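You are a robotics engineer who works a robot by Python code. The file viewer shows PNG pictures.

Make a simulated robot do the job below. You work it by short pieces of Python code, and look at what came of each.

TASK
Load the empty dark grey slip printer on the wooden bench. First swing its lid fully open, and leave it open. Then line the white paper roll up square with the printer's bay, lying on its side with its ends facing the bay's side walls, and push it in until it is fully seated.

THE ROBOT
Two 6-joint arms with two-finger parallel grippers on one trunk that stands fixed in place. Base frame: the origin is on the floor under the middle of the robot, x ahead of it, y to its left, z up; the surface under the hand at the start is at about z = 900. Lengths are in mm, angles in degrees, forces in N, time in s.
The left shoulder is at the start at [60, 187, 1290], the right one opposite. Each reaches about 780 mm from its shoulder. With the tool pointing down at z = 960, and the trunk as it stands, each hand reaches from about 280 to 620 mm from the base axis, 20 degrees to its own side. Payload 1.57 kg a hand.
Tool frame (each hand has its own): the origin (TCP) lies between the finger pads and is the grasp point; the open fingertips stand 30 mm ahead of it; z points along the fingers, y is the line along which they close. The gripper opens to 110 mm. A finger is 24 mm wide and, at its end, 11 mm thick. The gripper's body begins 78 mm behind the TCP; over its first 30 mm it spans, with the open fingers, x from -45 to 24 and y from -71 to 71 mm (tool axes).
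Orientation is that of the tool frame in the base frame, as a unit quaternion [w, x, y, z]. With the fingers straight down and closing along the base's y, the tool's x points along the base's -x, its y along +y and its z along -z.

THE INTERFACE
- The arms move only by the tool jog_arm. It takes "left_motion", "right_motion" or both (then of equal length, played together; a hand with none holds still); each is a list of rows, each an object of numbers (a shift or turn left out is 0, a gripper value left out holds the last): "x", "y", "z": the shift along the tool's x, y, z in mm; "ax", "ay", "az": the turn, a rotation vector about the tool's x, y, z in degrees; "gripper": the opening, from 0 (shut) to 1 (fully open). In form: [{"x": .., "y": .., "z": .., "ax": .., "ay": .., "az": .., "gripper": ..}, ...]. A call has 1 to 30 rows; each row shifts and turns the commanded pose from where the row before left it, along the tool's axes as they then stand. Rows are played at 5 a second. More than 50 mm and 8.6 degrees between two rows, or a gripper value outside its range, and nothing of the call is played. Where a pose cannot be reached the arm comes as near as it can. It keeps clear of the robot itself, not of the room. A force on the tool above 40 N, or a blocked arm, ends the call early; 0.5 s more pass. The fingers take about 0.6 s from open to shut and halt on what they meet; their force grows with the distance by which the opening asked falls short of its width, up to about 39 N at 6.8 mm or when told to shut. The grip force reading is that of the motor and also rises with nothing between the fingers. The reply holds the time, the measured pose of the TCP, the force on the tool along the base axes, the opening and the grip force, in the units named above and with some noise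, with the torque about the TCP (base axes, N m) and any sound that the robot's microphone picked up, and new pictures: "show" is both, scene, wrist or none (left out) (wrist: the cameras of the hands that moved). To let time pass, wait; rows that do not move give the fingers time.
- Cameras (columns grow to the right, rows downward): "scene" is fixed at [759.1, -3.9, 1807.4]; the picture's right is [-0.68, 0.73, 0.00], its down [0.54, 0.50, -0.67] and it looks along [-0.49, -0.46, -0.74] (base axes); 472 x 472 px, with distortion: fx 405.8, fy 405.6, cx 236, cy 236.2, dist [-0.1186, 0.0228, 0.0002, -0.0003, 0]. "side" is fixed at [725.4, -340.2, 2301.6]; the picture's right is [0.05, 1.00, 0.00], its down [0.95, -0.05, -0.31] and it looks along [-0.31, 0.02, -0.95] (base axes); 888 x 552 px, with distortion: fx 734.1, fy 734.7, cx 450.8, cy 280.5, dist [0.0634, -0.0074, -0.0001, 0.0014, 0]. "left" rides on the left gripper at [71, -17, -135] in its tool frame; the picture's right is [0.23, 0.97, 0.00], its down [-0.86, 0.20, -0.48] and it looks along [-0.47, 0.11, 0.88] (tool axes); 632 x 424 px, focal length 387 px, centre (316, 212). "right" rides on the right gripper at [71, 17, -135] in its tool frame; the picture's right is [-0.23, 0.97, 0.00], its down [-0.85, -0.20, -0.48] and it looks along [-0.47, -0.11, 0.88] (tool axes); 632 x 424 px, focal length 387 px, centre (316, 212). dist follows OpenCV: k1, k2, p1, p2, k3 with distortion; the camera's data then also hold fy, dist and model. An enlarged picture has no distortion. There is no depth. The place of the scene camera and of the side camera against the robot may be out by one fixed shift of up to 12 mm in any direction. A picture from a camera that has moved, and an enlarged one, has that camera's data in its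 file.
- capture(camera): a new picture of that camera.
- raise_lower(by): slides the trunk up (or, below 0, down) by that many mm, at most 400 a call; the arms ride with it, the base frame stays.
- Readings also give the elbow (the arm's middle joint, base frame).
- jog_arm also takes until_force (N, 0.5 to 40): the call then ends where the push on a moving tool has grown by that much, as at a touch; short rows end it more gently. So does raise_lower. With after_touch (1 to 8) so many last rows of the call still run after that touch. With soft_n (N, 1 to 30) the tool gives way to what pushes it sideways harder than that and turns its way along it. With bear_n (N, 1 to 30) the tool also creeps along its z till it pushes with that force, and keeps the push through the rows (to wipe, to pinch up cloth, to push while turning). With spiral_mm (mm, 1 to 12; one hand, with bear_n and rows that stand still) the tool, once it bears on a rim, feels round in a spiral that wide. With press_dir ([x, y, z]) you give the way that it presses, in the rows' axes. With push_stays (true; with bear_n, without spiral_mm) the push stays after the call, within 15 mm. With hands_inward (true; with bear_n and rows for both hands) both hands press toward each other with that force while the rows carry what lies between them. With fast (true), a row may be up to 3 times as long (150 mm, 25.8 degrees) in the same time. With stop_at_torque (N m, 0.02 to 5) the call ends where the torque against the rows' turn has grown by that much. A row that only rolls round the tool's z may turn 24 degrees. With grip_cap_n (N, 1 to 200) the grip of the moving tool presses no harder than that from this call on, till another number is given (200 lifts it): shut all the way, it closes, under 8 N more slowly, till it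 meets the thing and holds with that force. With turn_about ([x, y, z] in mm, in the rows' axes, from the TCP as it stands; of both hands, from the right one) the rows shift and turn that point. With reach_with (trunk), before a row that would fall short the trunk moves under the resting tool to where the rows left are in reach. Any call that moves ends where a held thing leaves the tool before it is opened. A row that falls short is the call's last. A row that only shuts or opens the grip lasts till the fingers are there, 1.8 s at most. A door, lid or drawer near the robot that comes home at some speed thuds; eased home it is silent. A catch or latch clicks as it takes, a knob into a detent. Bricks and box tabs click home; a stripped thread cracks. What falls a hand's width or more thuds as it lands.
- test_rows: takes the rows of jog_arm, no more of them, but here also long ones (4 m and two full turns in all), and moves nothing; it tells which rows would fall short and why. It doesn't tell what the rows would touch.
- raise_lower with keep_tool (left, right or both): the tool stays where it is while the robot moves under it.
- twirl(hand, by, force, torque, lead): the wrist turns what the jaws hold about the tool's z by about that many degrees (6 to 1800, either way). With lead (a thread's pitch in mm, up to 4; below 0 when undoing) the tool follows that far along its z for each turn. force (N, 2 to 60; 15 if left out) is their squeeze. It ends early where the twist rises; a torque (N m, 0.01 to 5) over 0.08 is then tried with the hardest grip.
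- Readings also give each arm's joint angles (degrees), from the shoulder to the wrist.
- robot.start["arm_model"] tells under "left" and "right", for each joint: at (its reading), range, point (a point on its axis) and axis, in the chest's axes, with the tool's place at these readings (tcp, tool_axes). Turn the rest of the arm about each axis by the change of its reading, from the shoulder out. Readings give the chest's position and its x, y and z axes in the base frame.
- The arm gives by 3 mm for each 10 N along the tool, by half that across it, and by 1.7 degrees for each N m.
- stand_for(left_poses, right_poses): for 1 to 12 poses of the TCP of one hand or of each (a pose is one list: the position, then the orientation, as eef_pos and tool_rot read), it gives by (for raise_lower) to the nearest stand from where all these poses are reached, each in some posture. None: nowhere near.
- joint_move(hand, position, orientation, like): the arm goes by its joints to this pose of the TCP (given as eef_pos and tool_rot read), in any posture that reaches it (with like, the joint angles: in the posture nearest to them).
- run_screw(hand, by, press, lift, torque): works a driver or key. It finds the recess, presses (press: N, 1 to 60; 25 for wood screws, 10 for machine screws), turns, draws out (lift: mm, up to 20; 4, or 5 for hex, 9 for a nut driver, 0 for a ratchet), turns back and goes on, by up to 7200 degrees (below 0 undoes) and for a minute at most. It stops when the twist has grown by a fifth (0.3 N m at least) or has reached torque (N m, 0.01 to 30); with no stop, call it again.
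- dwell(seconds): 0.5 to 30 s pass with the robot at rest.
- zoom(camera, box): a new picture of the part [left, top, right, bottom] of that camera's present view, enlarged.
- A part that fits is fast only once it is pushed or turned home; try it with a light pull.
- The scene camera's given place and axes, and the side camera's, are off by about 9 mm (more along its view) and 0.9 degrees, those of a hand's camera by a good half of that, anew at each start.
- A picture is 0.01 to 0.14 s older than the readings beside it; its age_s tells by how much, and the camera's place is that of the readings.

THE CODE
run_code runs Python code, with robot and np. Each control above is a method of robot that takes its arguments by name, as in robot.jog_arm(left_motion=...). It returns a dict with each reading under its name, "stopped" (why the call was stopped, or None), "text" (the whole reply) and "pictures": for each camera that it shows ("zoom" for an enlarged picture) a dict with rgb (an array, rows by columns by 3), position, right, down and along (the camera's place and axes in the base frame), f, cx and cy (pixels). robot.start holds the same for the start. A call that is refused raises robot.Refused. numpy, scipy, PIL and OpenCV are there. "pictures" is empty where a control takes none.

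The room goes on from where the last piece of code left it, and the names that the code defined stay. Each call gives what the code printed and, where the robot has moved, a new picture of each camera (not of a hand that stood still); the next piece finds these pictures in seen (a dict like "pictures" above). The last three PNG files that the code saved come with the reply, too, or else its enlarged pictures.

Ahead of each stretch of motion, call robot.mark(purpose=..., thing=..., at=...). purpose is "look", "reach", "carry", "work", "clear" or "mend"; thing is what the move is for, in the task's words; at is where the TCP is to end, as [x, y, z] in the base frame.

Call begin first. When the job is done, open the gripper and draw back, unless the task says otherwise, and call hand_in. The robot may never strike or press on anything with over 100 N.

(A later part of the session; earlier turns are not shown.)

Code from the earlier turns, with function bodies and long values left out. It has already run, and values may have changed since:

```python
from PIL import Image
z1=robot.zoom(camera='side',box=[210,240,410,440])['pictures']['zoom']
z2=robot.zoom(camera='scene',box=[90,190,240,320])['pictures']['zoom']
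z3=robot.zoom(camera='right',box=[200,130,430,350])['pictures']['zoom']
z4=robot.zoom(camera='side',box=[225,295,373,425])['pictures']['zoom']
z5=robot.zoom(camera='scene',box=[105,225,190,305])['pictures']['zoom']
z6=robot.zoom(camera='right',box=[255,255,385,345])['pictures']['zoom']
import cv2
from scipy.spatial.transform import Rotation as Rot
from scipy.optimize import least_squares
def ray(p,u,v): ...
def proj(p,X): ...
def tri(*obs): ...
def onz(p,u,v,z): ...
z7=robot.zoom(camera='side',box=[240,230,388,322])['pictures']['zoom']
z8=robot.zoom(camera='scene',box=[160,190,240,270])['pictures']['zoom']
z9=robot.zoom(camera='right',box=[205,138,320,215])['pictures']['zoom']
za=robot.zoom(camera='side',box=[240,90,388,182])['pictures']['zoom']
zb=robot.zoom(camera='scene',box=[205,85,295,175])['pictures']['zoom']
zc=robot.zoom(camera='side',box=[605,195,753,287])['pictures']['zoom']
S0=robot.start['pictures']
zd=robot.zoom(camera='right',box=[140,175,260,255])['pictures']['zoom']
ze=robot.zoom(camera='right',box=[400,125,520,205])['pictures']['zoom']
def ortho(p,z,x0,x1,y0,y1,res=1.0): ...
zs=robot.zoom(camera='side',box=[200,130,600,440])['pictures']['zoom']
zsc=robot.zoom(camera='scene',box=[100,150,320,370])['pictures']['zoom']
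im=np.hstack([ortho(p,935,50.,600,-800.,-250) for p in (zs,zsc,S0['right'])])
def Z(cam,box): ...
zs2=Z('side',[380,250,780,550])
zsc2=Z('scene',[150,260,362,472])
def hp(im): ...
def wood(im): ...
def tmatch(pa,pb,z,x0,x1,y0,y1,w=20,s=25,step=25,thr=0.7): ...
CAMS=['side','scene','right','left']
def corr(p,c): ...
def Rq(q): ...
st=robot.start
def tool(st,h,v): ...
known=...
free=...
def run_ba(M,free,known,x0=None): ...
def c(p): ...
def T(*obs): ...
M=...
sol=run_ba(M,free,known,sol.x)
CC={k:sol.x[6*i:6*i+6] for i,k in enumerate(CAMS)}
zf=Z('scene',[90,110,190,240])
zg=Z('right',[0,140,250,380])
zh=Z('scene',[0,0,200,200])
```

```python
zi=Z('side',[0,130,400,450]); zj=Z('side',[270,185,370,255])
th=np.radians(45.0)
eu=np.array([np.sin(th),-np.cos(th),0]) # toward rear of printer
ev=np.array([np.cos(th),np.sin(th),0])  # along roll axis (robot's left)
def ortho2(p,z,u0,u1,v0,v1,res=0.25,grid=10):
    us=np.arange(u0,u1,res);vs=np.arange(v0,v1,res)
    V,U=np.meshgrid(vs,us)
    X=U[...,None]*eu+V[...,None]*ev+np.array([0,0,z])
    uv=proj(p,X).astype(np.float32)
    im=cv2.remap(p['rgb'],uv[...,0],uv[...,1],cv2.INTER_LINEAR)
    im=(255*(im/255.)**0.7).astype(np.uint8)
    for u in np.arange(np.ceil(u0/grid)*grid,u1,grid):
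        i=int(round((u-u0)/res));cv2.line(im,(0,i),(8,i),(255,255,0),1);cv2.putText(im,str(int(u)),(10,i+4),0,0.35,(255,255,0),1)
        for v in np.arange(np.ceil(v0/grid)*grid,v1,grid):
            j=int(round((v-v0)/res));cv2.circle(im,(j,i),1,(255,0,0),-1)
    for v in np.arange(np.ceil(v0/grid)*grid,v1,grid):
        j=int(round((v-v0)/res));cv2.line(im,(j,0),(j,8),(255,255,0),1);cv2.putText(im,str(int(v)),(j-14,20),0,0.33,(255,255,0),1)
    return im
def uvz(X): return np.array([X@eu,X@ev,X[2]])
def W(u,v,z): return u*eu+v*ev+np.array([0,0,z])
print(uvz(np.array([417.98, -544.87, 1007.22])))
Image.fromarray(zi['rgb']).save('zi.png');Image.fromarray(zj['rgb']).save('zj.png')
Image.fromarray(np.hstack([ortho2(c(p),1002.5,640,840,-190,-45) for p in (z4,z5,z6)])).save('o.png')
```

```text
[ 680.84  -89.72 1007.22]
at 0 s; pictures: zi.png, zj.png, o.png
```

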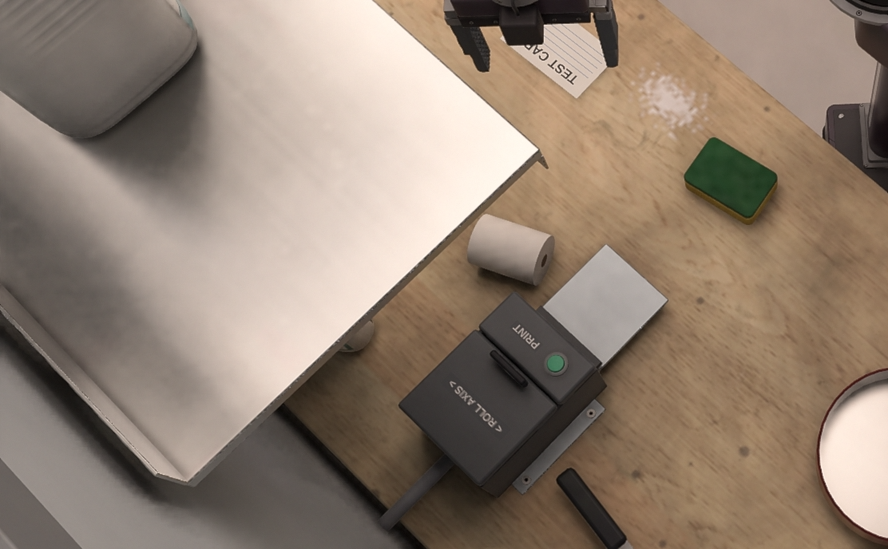

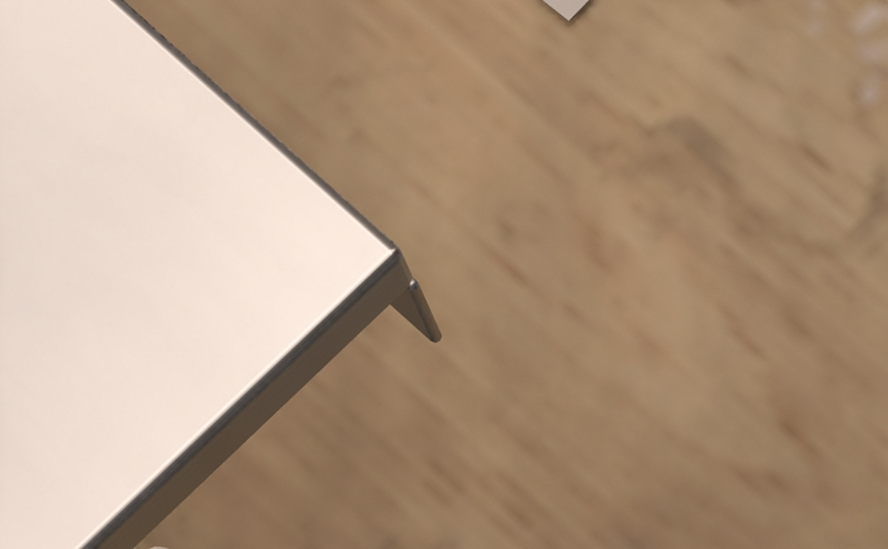

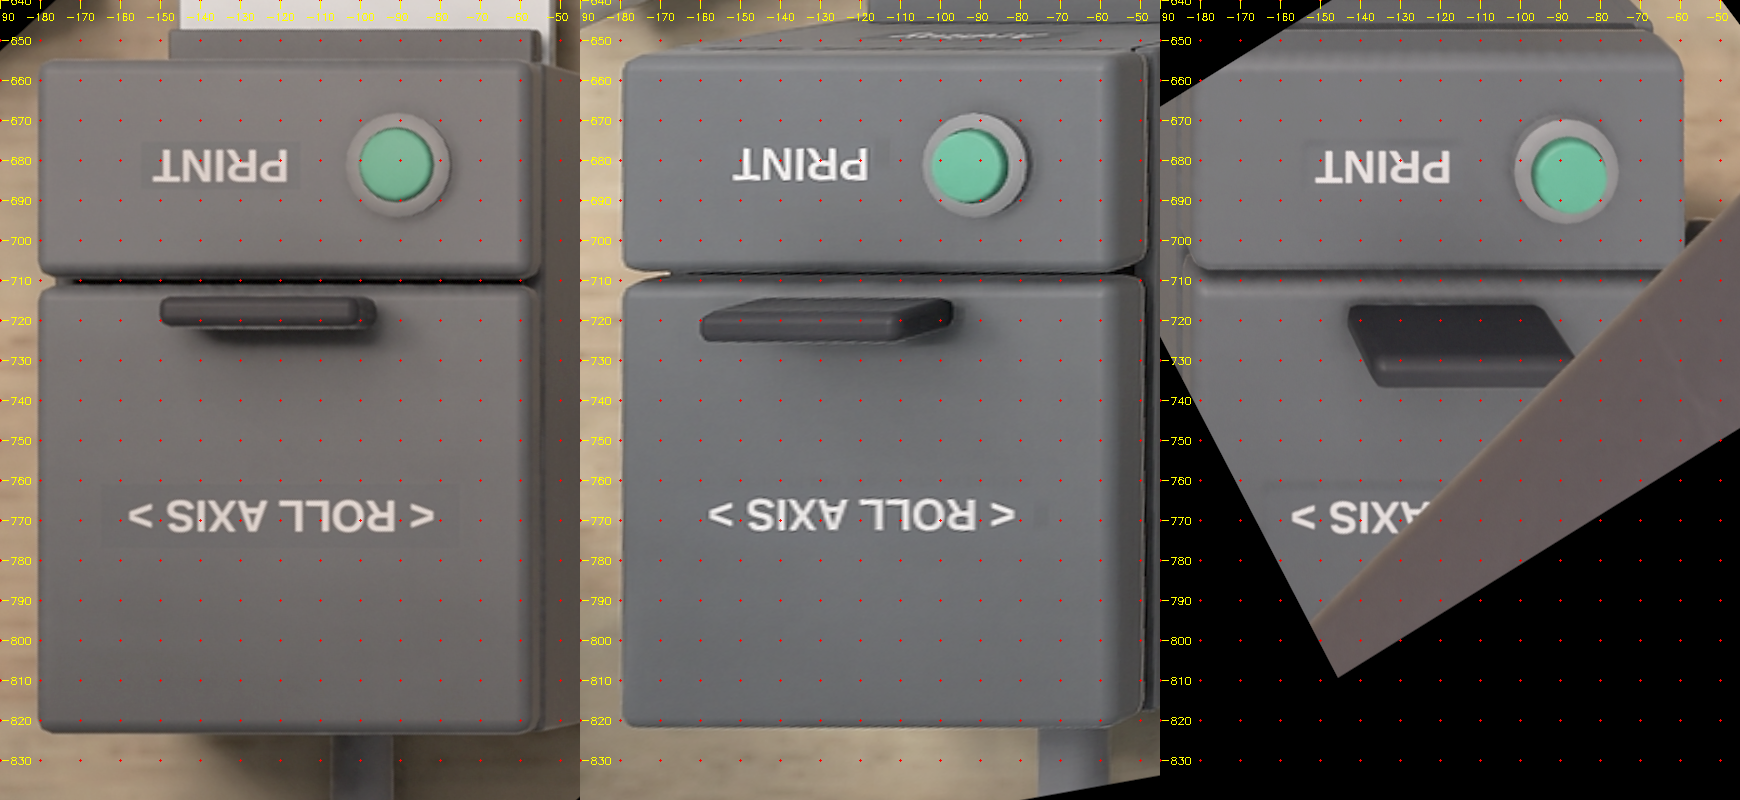

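```python
print('shelf corner',uvz(T((zj,396,249),(zh,402,176))[0]),'lip',uvz(T((zj,437,341),(zh,408,218))[0]))
print('bench rear edge',uvz(onz(c(zi),283,405,902)),uvz(onz(c(zi),410,538,902)))
print('shelf rear',uvz(onz(c(zi),188,482,1533)))
print('bottle base near',uvz(onz(c(zf),226,433,902)),uvz(onz(c(zf),258,410,902)),uvz(onz(c(zg),215,153,902)))
for zz in (1100,1130,1160,1190): print('nozzle',uvz(onz(c(zf),175,197,zz)),uvz(onz(c(zf),152,126,zz+12)))
ez=np.array([0,0,1.])
def Rtilt(a,yaw=0):
    a=np.radians(a);z=np.sin(a)*eu-np.cos(a)*ez;y=ev;x=np.cross(y,z)
    return Rot.from_rotvec(np.radians(yaw)*ez).as_matrix()@np.stack([x,y,z],1)
def quat(R):
    q=Rot.from_matrix(R).as_quat();return [q[3],q[0],q[1],q[2]]
def rows_from(p0,R0,poses):
    rows=[]
    for ps in poses:
        p,R=ps[0],ps[1]
        d=R0.T@(p-p0);w=np.degrees(Rot.from_matrix(R0.T@R).as_rotvec())
        r=dict(x=float(d[0]),y=float(d[1]),z=float(d[2]),ax=float(w[0]),ay=float(w[1]),az=float(w[2]))
        if len(ps)>2 and ps[2] is not None: r['gripper']=float(np.clip(ps[2],0,1))
        rows.append(r);p0,R0=p,R
    return rows
def ease(n):
    t=np.arange(1,n+1)/n;return 0.35*t+0.65*(3*t*t-2*t**3)
def slerp(R0,R1,s): return R0@Rot.from_rotvec(s*Rot.from_matrix(R0.T@R1).as_rotvec()).as_matrix()
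def bez(P,s):
    P=[np.array(p,float) for p in P]
    while len(P)>1: P=[a+(b-a)*s for a,b in zip(P[:-1],P[1:])]
    return P[0]
def path(P,R0,R1,n,g0=None,g1=None):
    return [(bez(P,s),slerp(R0,R1,s),None if g1 is None else g0+(g1-g0)*s) for s in ease(n)]
VC=-119.5;HU,HZ=823.,990.5;FU,FZ=719.3,1019.5;PIV=np.array([5,0,19.])
def lidpt(u,z,phi):
    f=np.radians(phi);a,n=u-HU,z-HZ
    return HU+a*np.cos(f)+n*np.sin(f),HZ-a*np.sin(f)+n*np.cos(f)
def lidpose(phi,al):
    u,z=lidpt(FU,FZ,phi);R=Rtilt(al);return W(u,VC,z)-R@PIV,R
cur=(np.array(st['right_eef_pos']),Rq(st['right_tool_rot']))
pg,Rg=lidpose(0,50);pre=pg-Rg[:,2]*55
ps=[(pre,Rg),(pg,Rg)]+[lidpose(f,a) for f,a in ((15,42),(30,36),(45,33),(60,33),(75,34),(90,37),(95,39),(100,41))]
print(robot.test_rows(right_motion=rows_from(*cur,ps))['text'])
for p,R in ps:
    w=p-243*R[:,2];print(uvz(p),np.linalg.norm(w-[60.6,-187.7,1290]))
```

```text
shelf corner [ 614.77  -53.44 1527.22] lip [ 614.82  -51.62 1496.93]
bench rear edge [ 914.41 -309.49  902.  ] [917.34 -97.44 902.  ]
shelf rear [ 908.88  -50.84 1533.  ]
bottle base near [ 805.29 -294.89  902.  ] [ 780.97 -321.24  902.  ] [ 804.47 -372.39  902.  ]
nozzle [ 818.4  -365.18 1100.  ] [ 846.16 -442.96 1112.  ]
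nozzle [ 806.45 -326.55 1130.  ] [ 832.8  -400.31 1142.  ]
nozzle [ 794.5  -287.93 1160.  ] [ 819.45 -357.67 1172.  ]
nozzle [ 782.54 -249.3  1190.  ] [ 806.09 -315.03 1202.  ]
right hand would fall short: row 1, 2, 4, 5, 6, 7, 8, 9, 10 (row 1: joint 6 at its end (1 is at the shoulder); short by 35.0 mm and 8.0 degrees; another posture of the arm reaches the last pose; with reach_with the robot looks for a place from which the rows are in reach)
[ 665.83 -119.5  1070.9 ] 311.9514371825585
[ 707.96 -119.5  1035.54] 361.1257449477485
[ 721.34 -119.5  1062.82] 387.12663524704533
[ 740.57 -119.5  1085.77] 423.271045892457
[ 764.02 -119.5  1102.99] 457.37185083704867
[ 790.11 -119.5  1113.46] 483.8659509877453
[ 817.69 -119.5  1116.72] 507.88271120530203
[ 844.56 -119.5  1112.38] 523.8403101016014
[ 852.86 -119.5  1109.19] 525.2546614085458
[ 860.88 -119.5  1105.21] 526.7139506657052
at 0 s; pictures: scene, side
```

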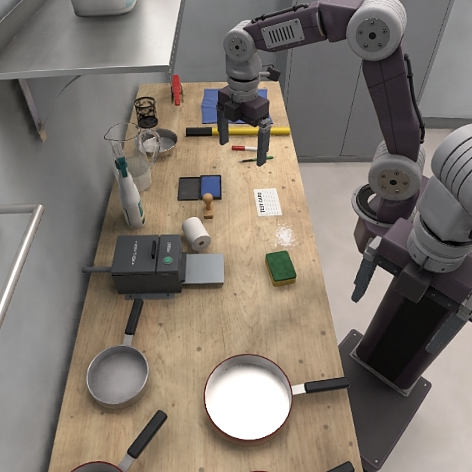

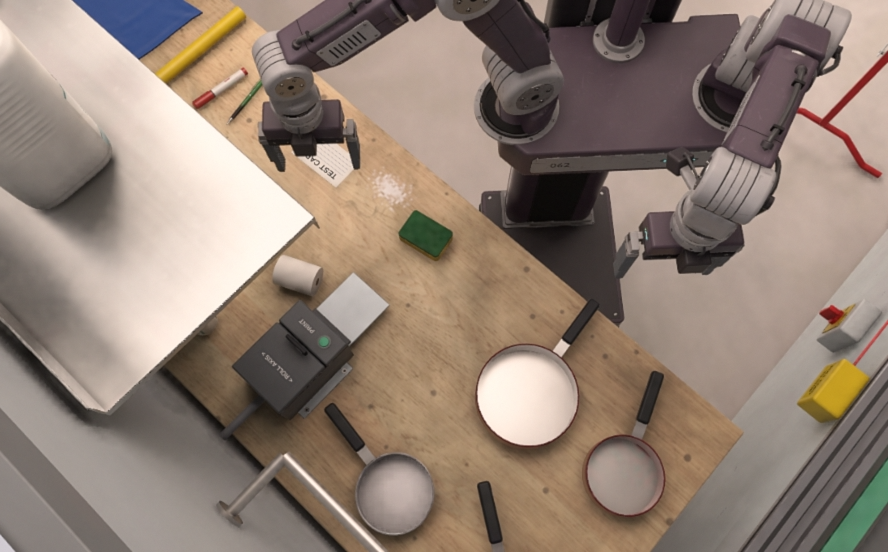

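```python
AM=st['arm_model']['right']
def fk(q,chest):
    R=np.eye(3);t=np.zeros(3);pts=[]
    for i in range(7):
        a=np.array(AM['axis'][i]);p=np.array(AM['point'][i]);pts.append(R@p+t)
        if np.linalg.norm(a)<.5: continue
        Ri=Rot.from_rotvec(a/np.linalg.norm(a)*np.radians(q[i]-AM['at'][i])).as_matrix()
        t=t+R@(p-Ri@p);R=R@Ri
    C=np.array(chest['chest axes']).T;o=np.array(chest['chest position'])
    return o+C@(R@np.array(AM['tcp'])+t),C@R@np.array(AM['tool_axes']).T,[o+C@p for p in pts]
def ik(p,R,q0,chest):
    def f(q):
        a,B,_=fk(q,chest);return np.r_[a-p,300*Rot.from_matrix(R.T@B).as_rotvec(),1e-3*(q-q0)]
    s=least_squares(f,np.array(q0,float));return s.x,np.linalg.norm(s.fun[:6])
def showik(ps,state,dz=0,every=1):
    q=np.array(state['right_joint angles']);ch={'chest axes':state['chest axes'],'chest position':np.array(state['chest position'])+[0,0,dz]}
    for i,x in enumerate(ps):
        q,e=ik(x[0],x[1],q,ch)
        if i%every==0 or i==len(ps)-1: print(uvz(x[0]),q,round(e,1))
def alpha(f): return np.interp(f,[0,30,60,75,90,100],[20,21,28,32.5,37,41])
pg,Rg=lidpose(0,20);pre=pg-Rg[:,2]*50
appr=path([cur[0],pre-Rg[:,2]*70,pre],cur[1],Rg,12,1.0,0.66)
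ps=appr+[(pg,Rg)]+[lidpose(f,alpha(f)) for f in (15,30,45,60,75,90,95,100)]
showik(ps,st)
print(robot.test_rows(right_motion=rows_from(*cur,ps))['text'])
```

```text
[ 505.38 -236.32 1234.57] [ 69.33  17.19   0.    97.63   0.57  64.62 -67.57] 0.0
[ 527.89 -221.12 1223.15] [ 66.34  19.95   0.    96.23   1.52  62.25 -62.17] 0.0
[ 554.71 -203.2  1208.84] [ 63.04  23.48   0.    94.2    2.57  59.28 -55.76] 0.0
[ 583.15 -184.54 1192.6 ] [ 59.81  27.48   0.    91.7    3.53  55.91 -48.86] 0.0
[ 610.81 -166.81 1175.36] [ 56.92  31.63   0.    89.03   4.29  52.27 -41.84] 0.0
[ 635.83 -151.32 1157.95] [ 54.5   35.59   0.    86.56   4.76  48.46 -34.96] 0.0
[ 656.95 -138.89 1141.13] [ 52.58  39.11   0.    84.63   4.91  44.5  -28.41] 0.0
[ 673.53 -129.85 1125.56] [ 51.13  42.03   0.    83.46   4.78  40.5  -22.33] 0.0
[ 685.54 -124.05 1111.8 ] [ 50.11  44.29   0.    83.07   4.4   36.59 -16.88] 0.0
[ 693.46 -120.94 1100.33] [ 49.45  45.91   0.    83.31   3.86  33.02 -12.21] 0.0
[ 698.1  -119.72 1091.61] [49.06 46.98  0.   83.86  3.27 30.07 -8.52] 0.0
[ 700.4  -119.5  1086.05] [48.87 47.59  0.   84.4   2.79 28.08 -6.09] 0.0
[ 717.5  -119.5  1039.06] [48.73 56.53  0.   77.87  2.92 25.67 -6.12] 0.0
[ 728.37 -119.5  1064.9 ] [48.66 54.99  0.   74.43  2.53 30.15 -5.6 ] 0.0
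[ 745.55 -119.5  1086.99] [48.54 55.72  0.   67.36  2.14 35.98 -5.03] 0.0
[ 766.85 -119.5  1103.7 ] [48.49 56.37  0.   63.29  2.44 35.91 -5.14] 0.0
[ 791.76 -119.5  1113.93] [48.41 59.04  0.   56.83  2.69 36.21 -5.16] 0.0
[ 818.18 -119.5  1116.88] [48.34 62.61  0.   50.91  3.18 34.07 -5.44] 0.0
[ 844.56 -119.5  1112.38] [48.27 67.84  0.   43.44  3.71 31.82 -5.76] 0.0
[ 852.86 -119.5  1109.19] [48.26 69.33  0.   42.23  4.13 29.55 -6.13] 0.0
[ 860.88 -119.5  1105.21] [48.25 70.97  0.   40.92  4.63 27.23 -6.57] 0.0
every row is in reach
at 0 s; pictures: scene, side
```

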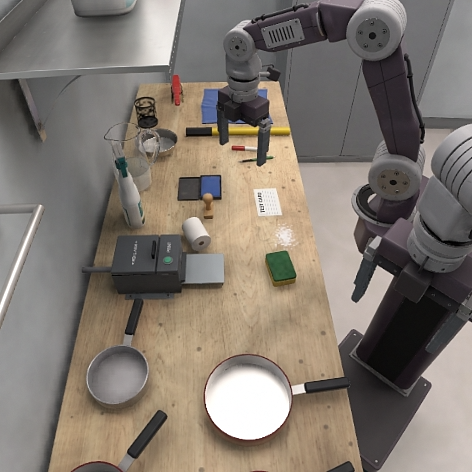

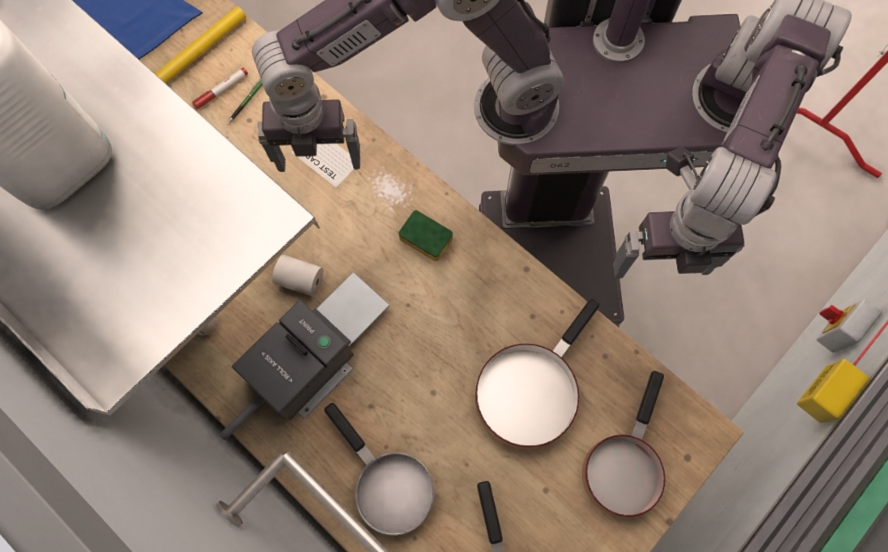

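```python
LOG=[]
def jog(ps,start=None,show='wrist',**kw):
    global cur,last
    s=cur if start is None else start
    r=robot.jog_arm(right_motion=rows_from(s[0],s[1],ps),show=show,**kw)
    last=r;LOG.append(r)
    for k,p in r['pictures'].items(): p['cam']=k
    pm,Rm=np.array(r['right_eef_pos']),Rq(r['right_tool_rot'])
    print('stopped',r['stopped'],'| uvz',uvz(pm),'err',uvz(pm-ps[-1][0]),'rot err',uvz(np.degrees(Rot.from_matrix(Rm@ps[-1][1].T).as_rotvec())))
    print('F uvz',uvz(np.array(r['right_force'])),'M',uvz(np.array(r['right_moment'])))
    print('\n'.join(l for l in r['text'].split('\n') if not l.startswith(('left_','chest axes'))))
    cur=(ps[-1][0],ps[-1][1]) if r['stopped'] is None else (pm,Rm)
    return r
appr=path([cur[0],cur[0]+W(50,40,-70),pre-Rg[:,2]*45,pre],cur[1],Rg,12,1.0,0.66)
robot.mark(purpose='reach',thing='printer lid',at=pg.tolist())
r1=jog(appr)
h1=Z('right',[200,110,440,271])
```

```text
stopped None | uvz [ 699.89 -119.93 1086.1 ] err [-0.5  -0.43  0.05] rot err [ 0.23 -0.22  0.25]
F uvz [-0.35  0.35 -0.1 ] M [ 0.02 -0.02  0.  ]
t: 3.5
right_eef_pos: [410.1, -579.7, 1086.1]
right_tool_rot: [0.163, 0.375, 0.91, -0.065]
right_force: [0.0, 0.5, -0.1]
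right_moment: [0.0, -0.03, 0.0]
right_gripper_width: 74.1
right_finger_force: 0.1
right_joint angles: [49.0, 46.8, 0.0, 85.3, 3.5, 27.8, -7.0]
right_elbow: [213.7, -361.2, 1462.8]
right joints allow a turn about the tool's z of: [180.0, -160.0]
trunk travel left (down, up): [-818.0, 172.0]
chest position: [1.3, -1.6, 1289.4]
at 3 s; pictures: scene, right, side, 030_zoom.png
```

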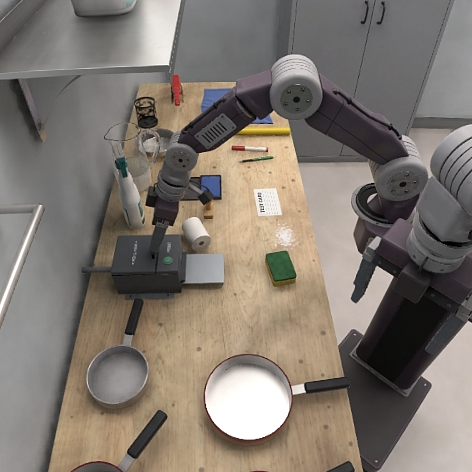

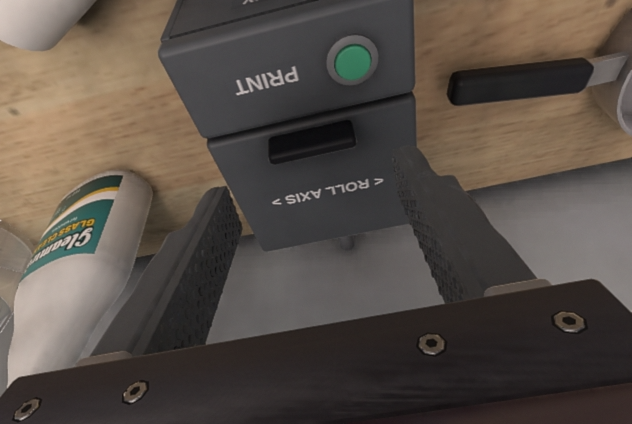

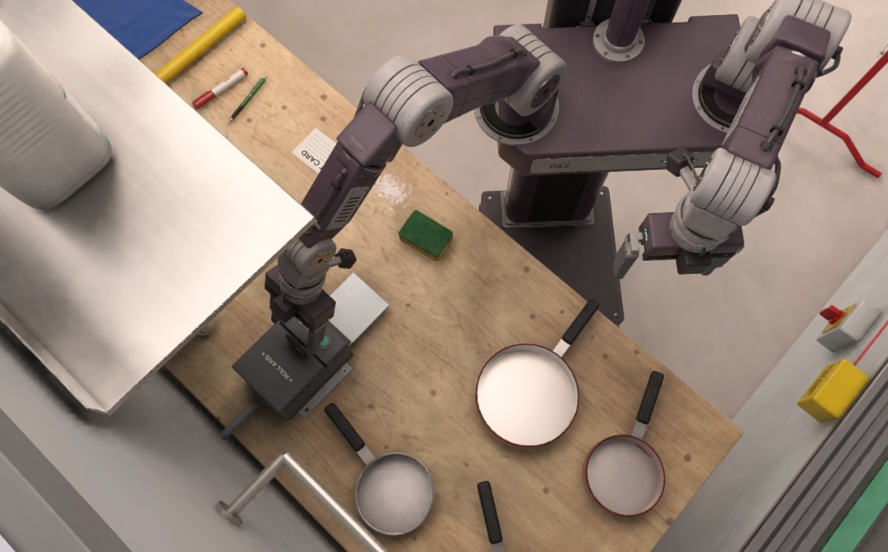

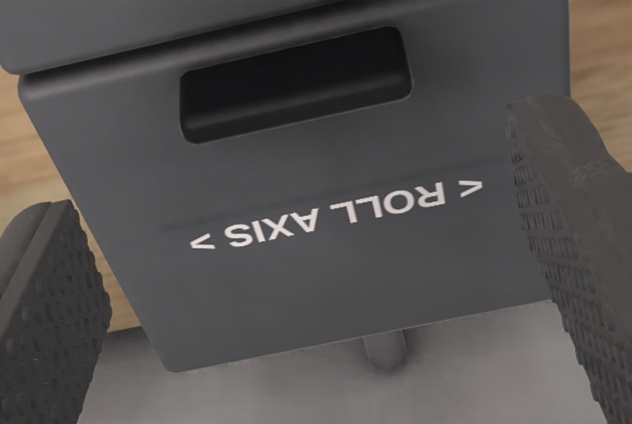

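```python
h2=Z('right',[140,10,450,260])
s1=Z('scene',[105,205,205,305])
Image.fromarray(np.hstack([ortho2(c(p),1002.5,640,840,-190,-45) for p in (z4,h2)])).save('o.png')
Image.fromarray(np.hstack([ortho2(c(p),1024.5,690,750,-160,-80,res=0.2) for p in (z4,z5,z6,h1)])).save('o2.png')
def draw(p,segs,scale=1,gam=0.7):
    im=(255*(p['rgb']/255.)**gam).astype(np.uint8);im=cv2.resize(im,None,fx=scale,fy=scale,interpolation=cv2.INTER_CUBIC);q=c(p)
    for s in segs:
        uv=(proj(q,np.array(s))+0.5)*scale-0.5
        cv2.polylines(im,[np.round(uv*16).astype(np.int32)],False,(255,60,60),1,cv2.LINE_AA,4)
    return im
def box(u0,u1,v0,v1,z0,z1,f=W):
    s=[[f(u0,v0,z),f(u1,v0,z),f(u1,v1,z),f(u0,v1,z),f(u0,v0,z)] for z in (z0,z1)]
    return s+[[f(u,v,z0),f(u,v,z1)] for u in (u0,u1) for v in (v0,v1)]
def fingers(r):
    w=r['right_gripper_width']/2;f=lambda x,y,z:tool(r,'right',[x,y,z])
    return box(-12,12,w,w+11,-10,30,f)+box(-12,12,-w-11,-w,-10,30,f)
Image.fromarray(draw(s1,box(711,823,-180,-59,990.5,1002.5)+box(715.5,723,-143.5,-95.5,1002.5,1024.5)+fingers(r1),2)).save('s.png')
print(uvz(T((h1,191,246),(z6,30,318),(z4,288,242),(z5,178,106))[0]),T((h1,191,246),(z6,30,318),(z4,288,242),(z5,178,106))[1])
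print(uvz(T((h1,483,185),(z4,414,365),(z5,158,230))[0]))
```

```text
[ 768.65 -156.76 1002.88] [1.65 0.58 1.17 0.49]
[ 768.1   -80.22 1003.78]
at 3 s; pictures: o.png, o2.png, s.png
```

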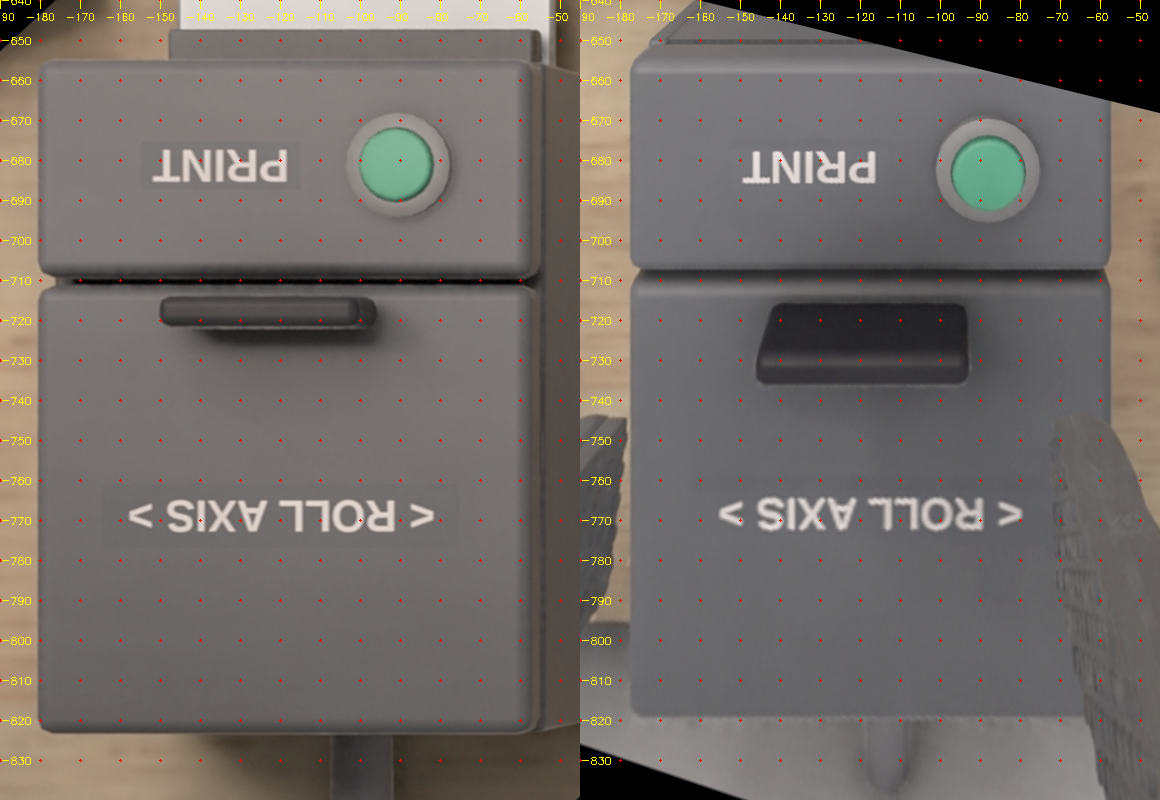

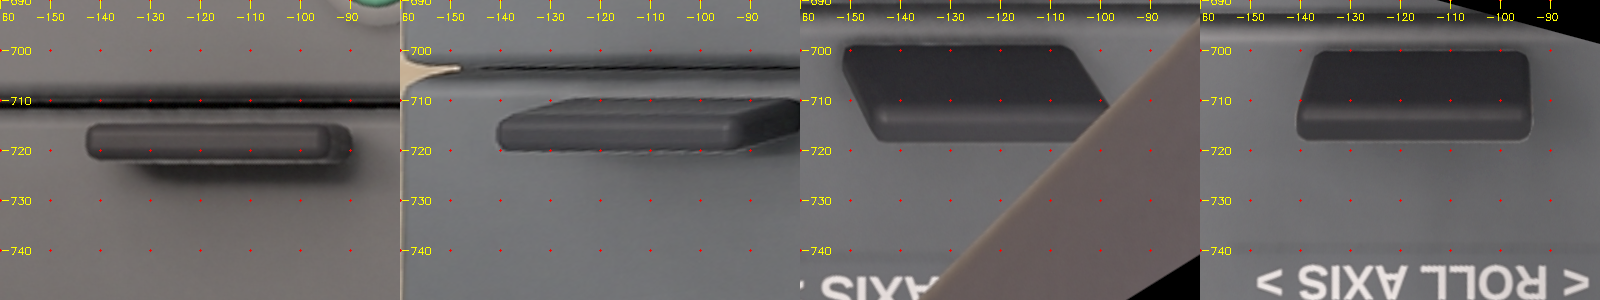

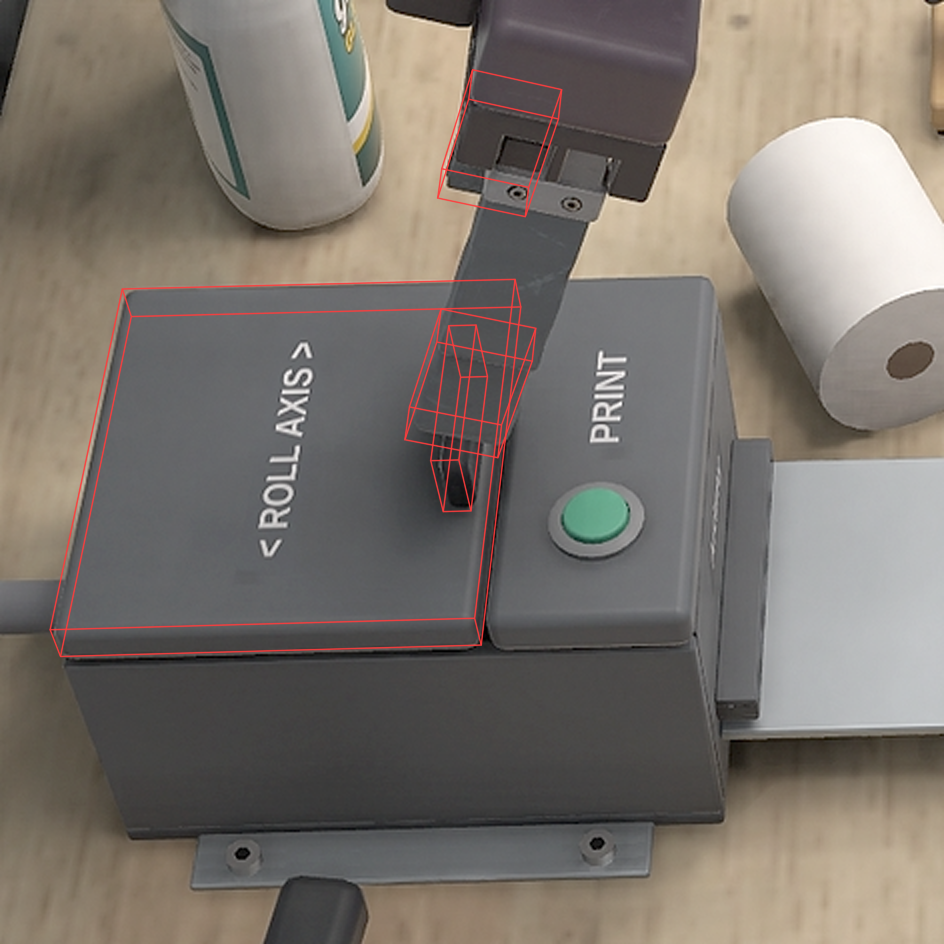

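```python
H1=r1['pictures']['right']
def patchmatch(pa,pbs,z,u,v,hu=8,hv=12,s=6,res=0.25):
    def o(p,m):
        us=np.arange(-hu-m,hu+m+1e-6,res)+u;vs=np.arange(-hv-m,hv+m+1e-6,res)+v
        V,U=np.meshgrid(vs,us);uv=proj(c(p),U[...,None]*eu+V[...,None]*ev+z*ez).astype(np.float32)
        return cv2.cvtColor(cv2.remap(p['rgb'],uv[...,0],uv[...,1],cv2.INTER_LINEAR),cv2.COLOR_RGB2GRAY).astype(np.float32)
    out=[(pa,*proj(c(pa),W(u,v,z)))]
    for pb in pbs:
        r=cv2.matchTemplate(o(pb,s),o(pa,0),cv2.TM_CCOEFF_NORMED);_,m,_,(j,i)=cv2.minMaxLoc(r)
        if m>0.8: out.append((pb,*proj(c(pb),W(u+i*res-s,v+j*res-s,z))))
    return out
free2=[patchmatch(z4,[z5,z6,h2],1002.5,681,-145),patchmatch(z4,[z5,z6,h2],1002.5,681,-123),patchmatch(z4,[z5,z6,h2],1002.5,769,-150),patchmatch(z4,[z5,h2],1002.5,769,-120),patchmatch(z4,[z5,h2],1002.5,769,-90)]
print([len(f) for f in free2])
for pa,pb,bx in ((zs,H1,(150.,700,-850.,-300)),(zsc,H1,(150.,700,-900.,-300)),(S0['right'],H1,(150.,700,-900.,-300))):
    m=tmatch(c(pa),c(pb),902.6,*bx,s=6,w=15,step=15,thr=0.75);print(pa['cam'],pb['cam'],len(m))
    M+=[((pa,*a[1:]),(pb,*b[1:])) for a,b in m]
known.append(((s1,457/2,437/2),tool(r1,'right',[0,37+9.5,28.5]),1.0))
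freeB=[free[0]]+free[3:5]+[free[7]]+free2*3
sol=run_ba(M,freeB,known,sol.x)
print(sol.x[:24].reshape(4,6),sol.x[24],np.sqrt(np.mean(sol.fun**2)),sol.fun[-18:])
CC={k:sol.x[6*i:6*i+6] for i,k in enumerate(CAMS)}
for f in free2+[free[7]]: X,e=T(*f);print(uvz(X),e)
zl=np.mean([T(*f)[0][2] for f in free2])
Image.fromarray(np.hstack([ortho2(c(p),zl,640,840,-190,-45) for p in (z4,z5,h2)])).save('o.png')
Image.fromarray(np.hstack([ortho2(c(p),zl+18,690,750,-160,-80,res=0.2) for p in (z4,z5,z6,h1)])).save('o2.png')
```

```text
[4, 4, 4, 3, 3]
side right 26
scene right 22
right right 8
[[  9.03   0.23  -0.31  -0.13  -0.11  -0.76]
 [  6.26   9.57 -11.8   -0.74   0.02  -0.36]
 [  1.67  -3.16   2.41   0.4    0.13  -0.27]
 [  2.55  -1.65   0.22  -0.28   0.24  -0.19]] 900.0942631530734 0.36392188284471355 [ 1.32 -1.26  0.38 -0.79  0.5  -0.33  0.34  0.01 -0.88 -0.04 -0.85  0.14  1.1  -1.23  0.02 -0.29  0.28 -1.4 ]
[ 682.56 -143.7  1001.43] [0.28 0.44 0.13 0.25]
[ 682.51 -121.7  1001.28] [0.21 0.24 0.22 0.2 ]
[ 770.92 -148.45 1001.16] [0.27 0.13 0.3  0.24]
[ 770.94 -118.65 1000.68] [0.07 0.1  0.05]
[ 770.82  -88.57 1000.61] [0.05 0.09 0.05]
[ 604.03 -205.45  930.41] [0.25 0.25]
at 3 s; pictures: o.png, o2.png
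```

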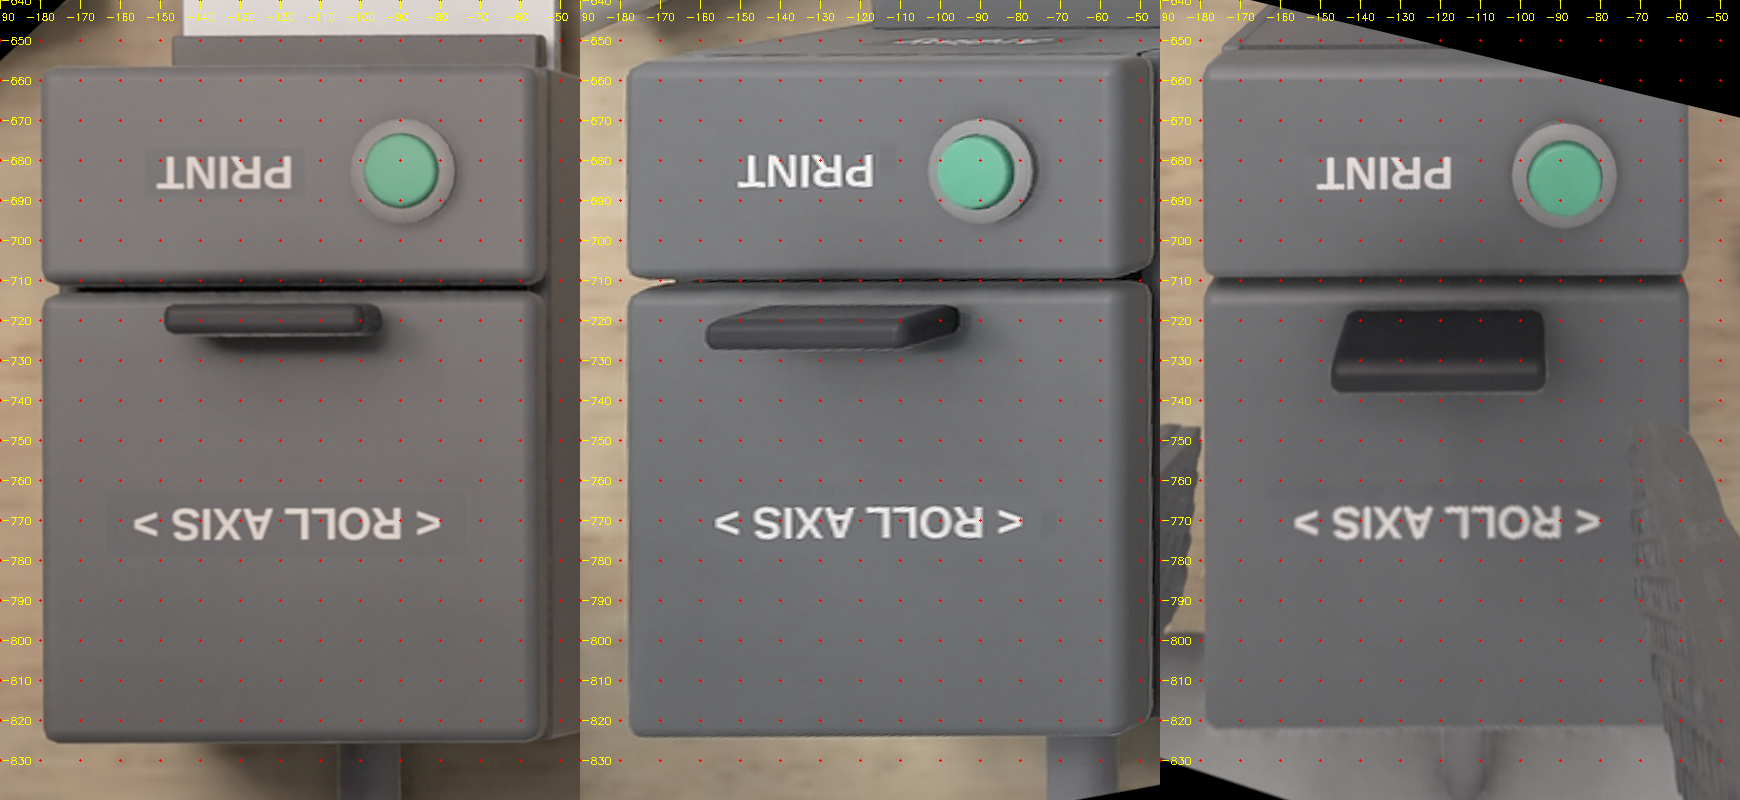

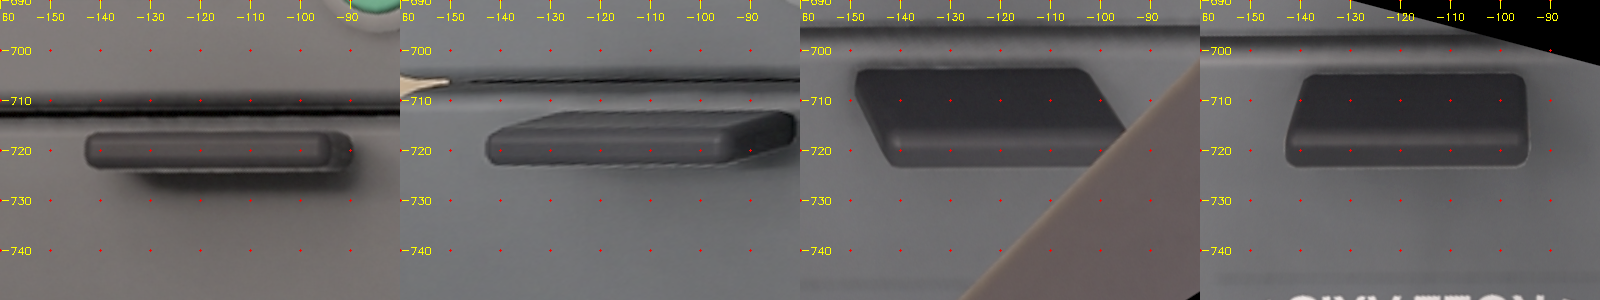

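```python
VC=-118.5;HU,HZ=824.5,990.;FU,FZ=720.3,1016.;PIV=np.array([4.5,0,20.])
pg,Rg=lidpose(0,20)
robot.mark(purpose='reach',thing='printer lid',at=pg.tolist())
r2=jog(path([cur[0],pg],cur[1],Rg,5,0.66,0.56),show='none')
if r2['stopped'] is None and np.linalg.norm(r2['right_force'])<3:
    r3=jog([(pg,Rg,0.0)],grip_cap_n=12)
    s2=Z('scene',[95,205,195,305]);h3=Z('right',[170,90,470,291])
```

```text
stopped None | uvz [ 717.71 -121.06 1037.3 ] err [ 0.03 -2.56  0.97] rot err [ 0.23 -0.22  0.25]
F uvz [-0.28 -0.42 -1.2 ] M [ 0.01  0.01 -0.01]
t: 4.8
right_eef_pos: [421.9, -593.1, 1037.3]
right_tool_rot: [0.163, 0.375, 0.91, -0.065]
right_force: [-0.5, -0.1, -1.2]
right_moment: [0.02, 0.0, -0.01]
right_gripper_width: 63.0
right_finger_force: 0.0
right_joint angles: [48.8, 55.9, 0.0, 79.3, 3.7, 24.6, -7.1]
right_elbow: [225.9, -378.7, 1421.4]
right joints allow a turn about the tool's z of: [180.0, -160.0]
trunk travel left (down, up): [-818.0, 172.0]
chest position: [1.6, -1.9, 1289.4]
stopped None | uvz [ 716.94 -119.15 1036.4 ] err [-0.75 -0.65  0.07] rot err [ 0.16 -0.    0.13]
F uvz [ 0.14 -1.84  1.2 ] M [ 0.   -0.06  0.04]
t: 6.1
right_eef_pos: [422.7, -591.2, 1036.4]
right_tool_rot: [0.161, 0.376, 0.91, -0.065]
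right_force: [-1.2, -1.4, 1.2]
right_mean force: [0.02, -0.26, 0.23]
right_moment: [-0.04, -0.04, 0.04]
right_gripper_width: 49.6
right_finger_force: 11.2
right_joint angles: [48.7, 56.0, 0.0, 78.9, 3.5, 25.2, -6.8]
right_elbow: [225.9, -378.7, 1421.4]
right joints allow a turn about the tool's z of: [180.0, -160.0]
trunk travel left (down, up): [-818.0, 172.0]
chest position: [1.3, -2.0, 1289.4]
at 6 s; pictures: scene, right, side, 036_zoom.png, 037_zoom.png
```

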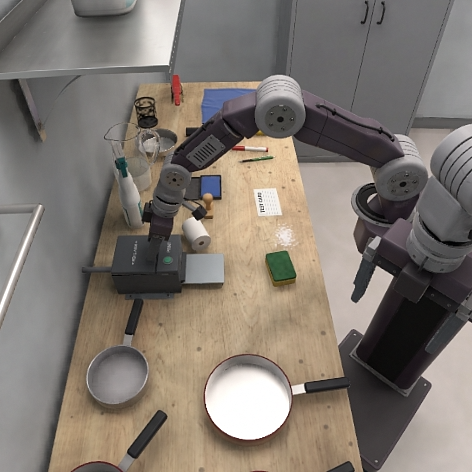

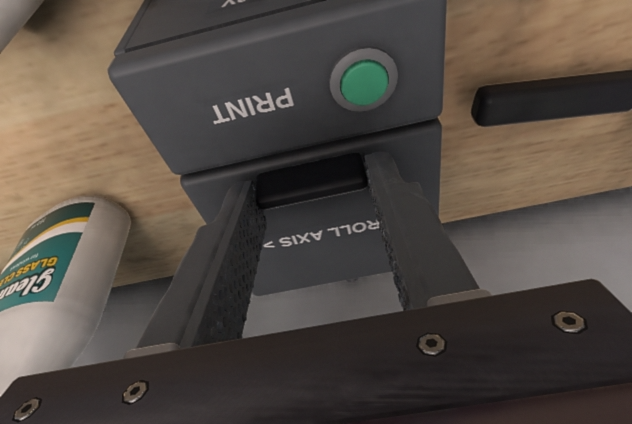

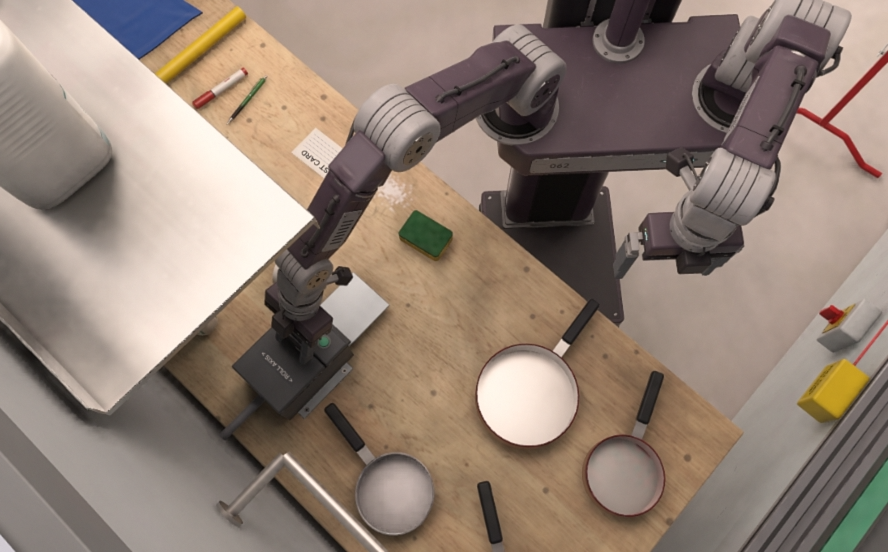

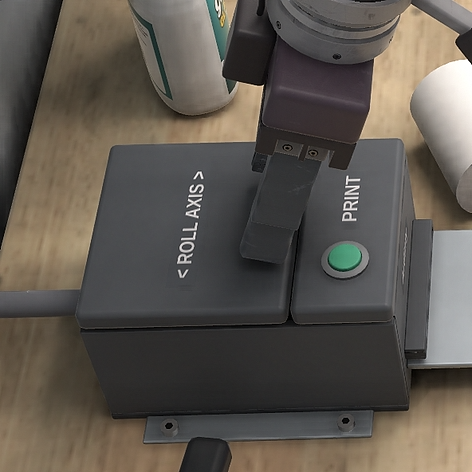

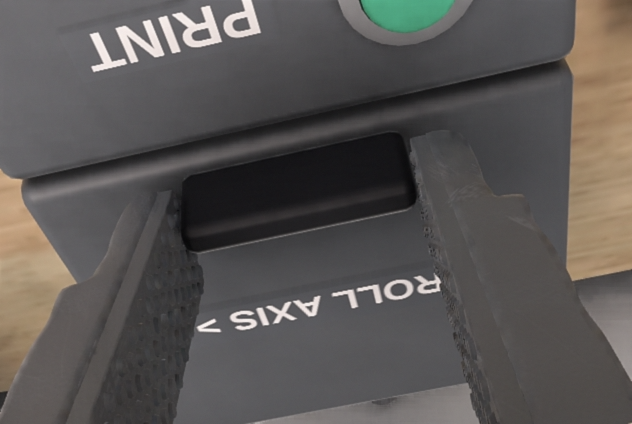

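```python
robot.mark(purpose='work',thing='printer lid',at=lidpose(100,41)[0].tolist())
ps=[lidpose(f,alpha(f)) for f in 40*ease(12)]
r4=jog(ps)
s3=Z('scene',[90,200,195,305]);h4=Z('right',[130,40,510,350]);d3=Z('side',[225,295,373,425])
```

```text
stopped None | uvz [ 754.41 -120.28 1100.  ] err [-3.19 -1.78  2.96] rot err [-0.02  0.46 -0.02]
F uvz [-4.38 -2.26  1.8 ] M [ 0.02  0.15 -0.03]
t: 9.0
right_eef_pos: [448.4, -618.5, 1100.0]
right_tool_rot: [0.183, 0.375, 0.905, -0.076]
right_force: [-4.7, 1.5, 1.8]
right_moment: [0.12, 0.09, -0.03]
right_gripper_width: 49.8
right_finger_force: 12.5
right_joint angles: [48.4, 54.7, 0.0, 66.6, 2.1, 35.9, -4.8]
right_elbow: [227.8, -375.6, 1428.2]
right joints allow a turn about the tool's z of: [170.0, -160.0]
trunk travel left (down, up): [-818.0, 172.0]
chest position: [-0.6, -2.3, 1288.5]
at 9 s; pictures: scene, right, side, 040_zoom.png, 041_zoom.png, 042_zoom.png
```

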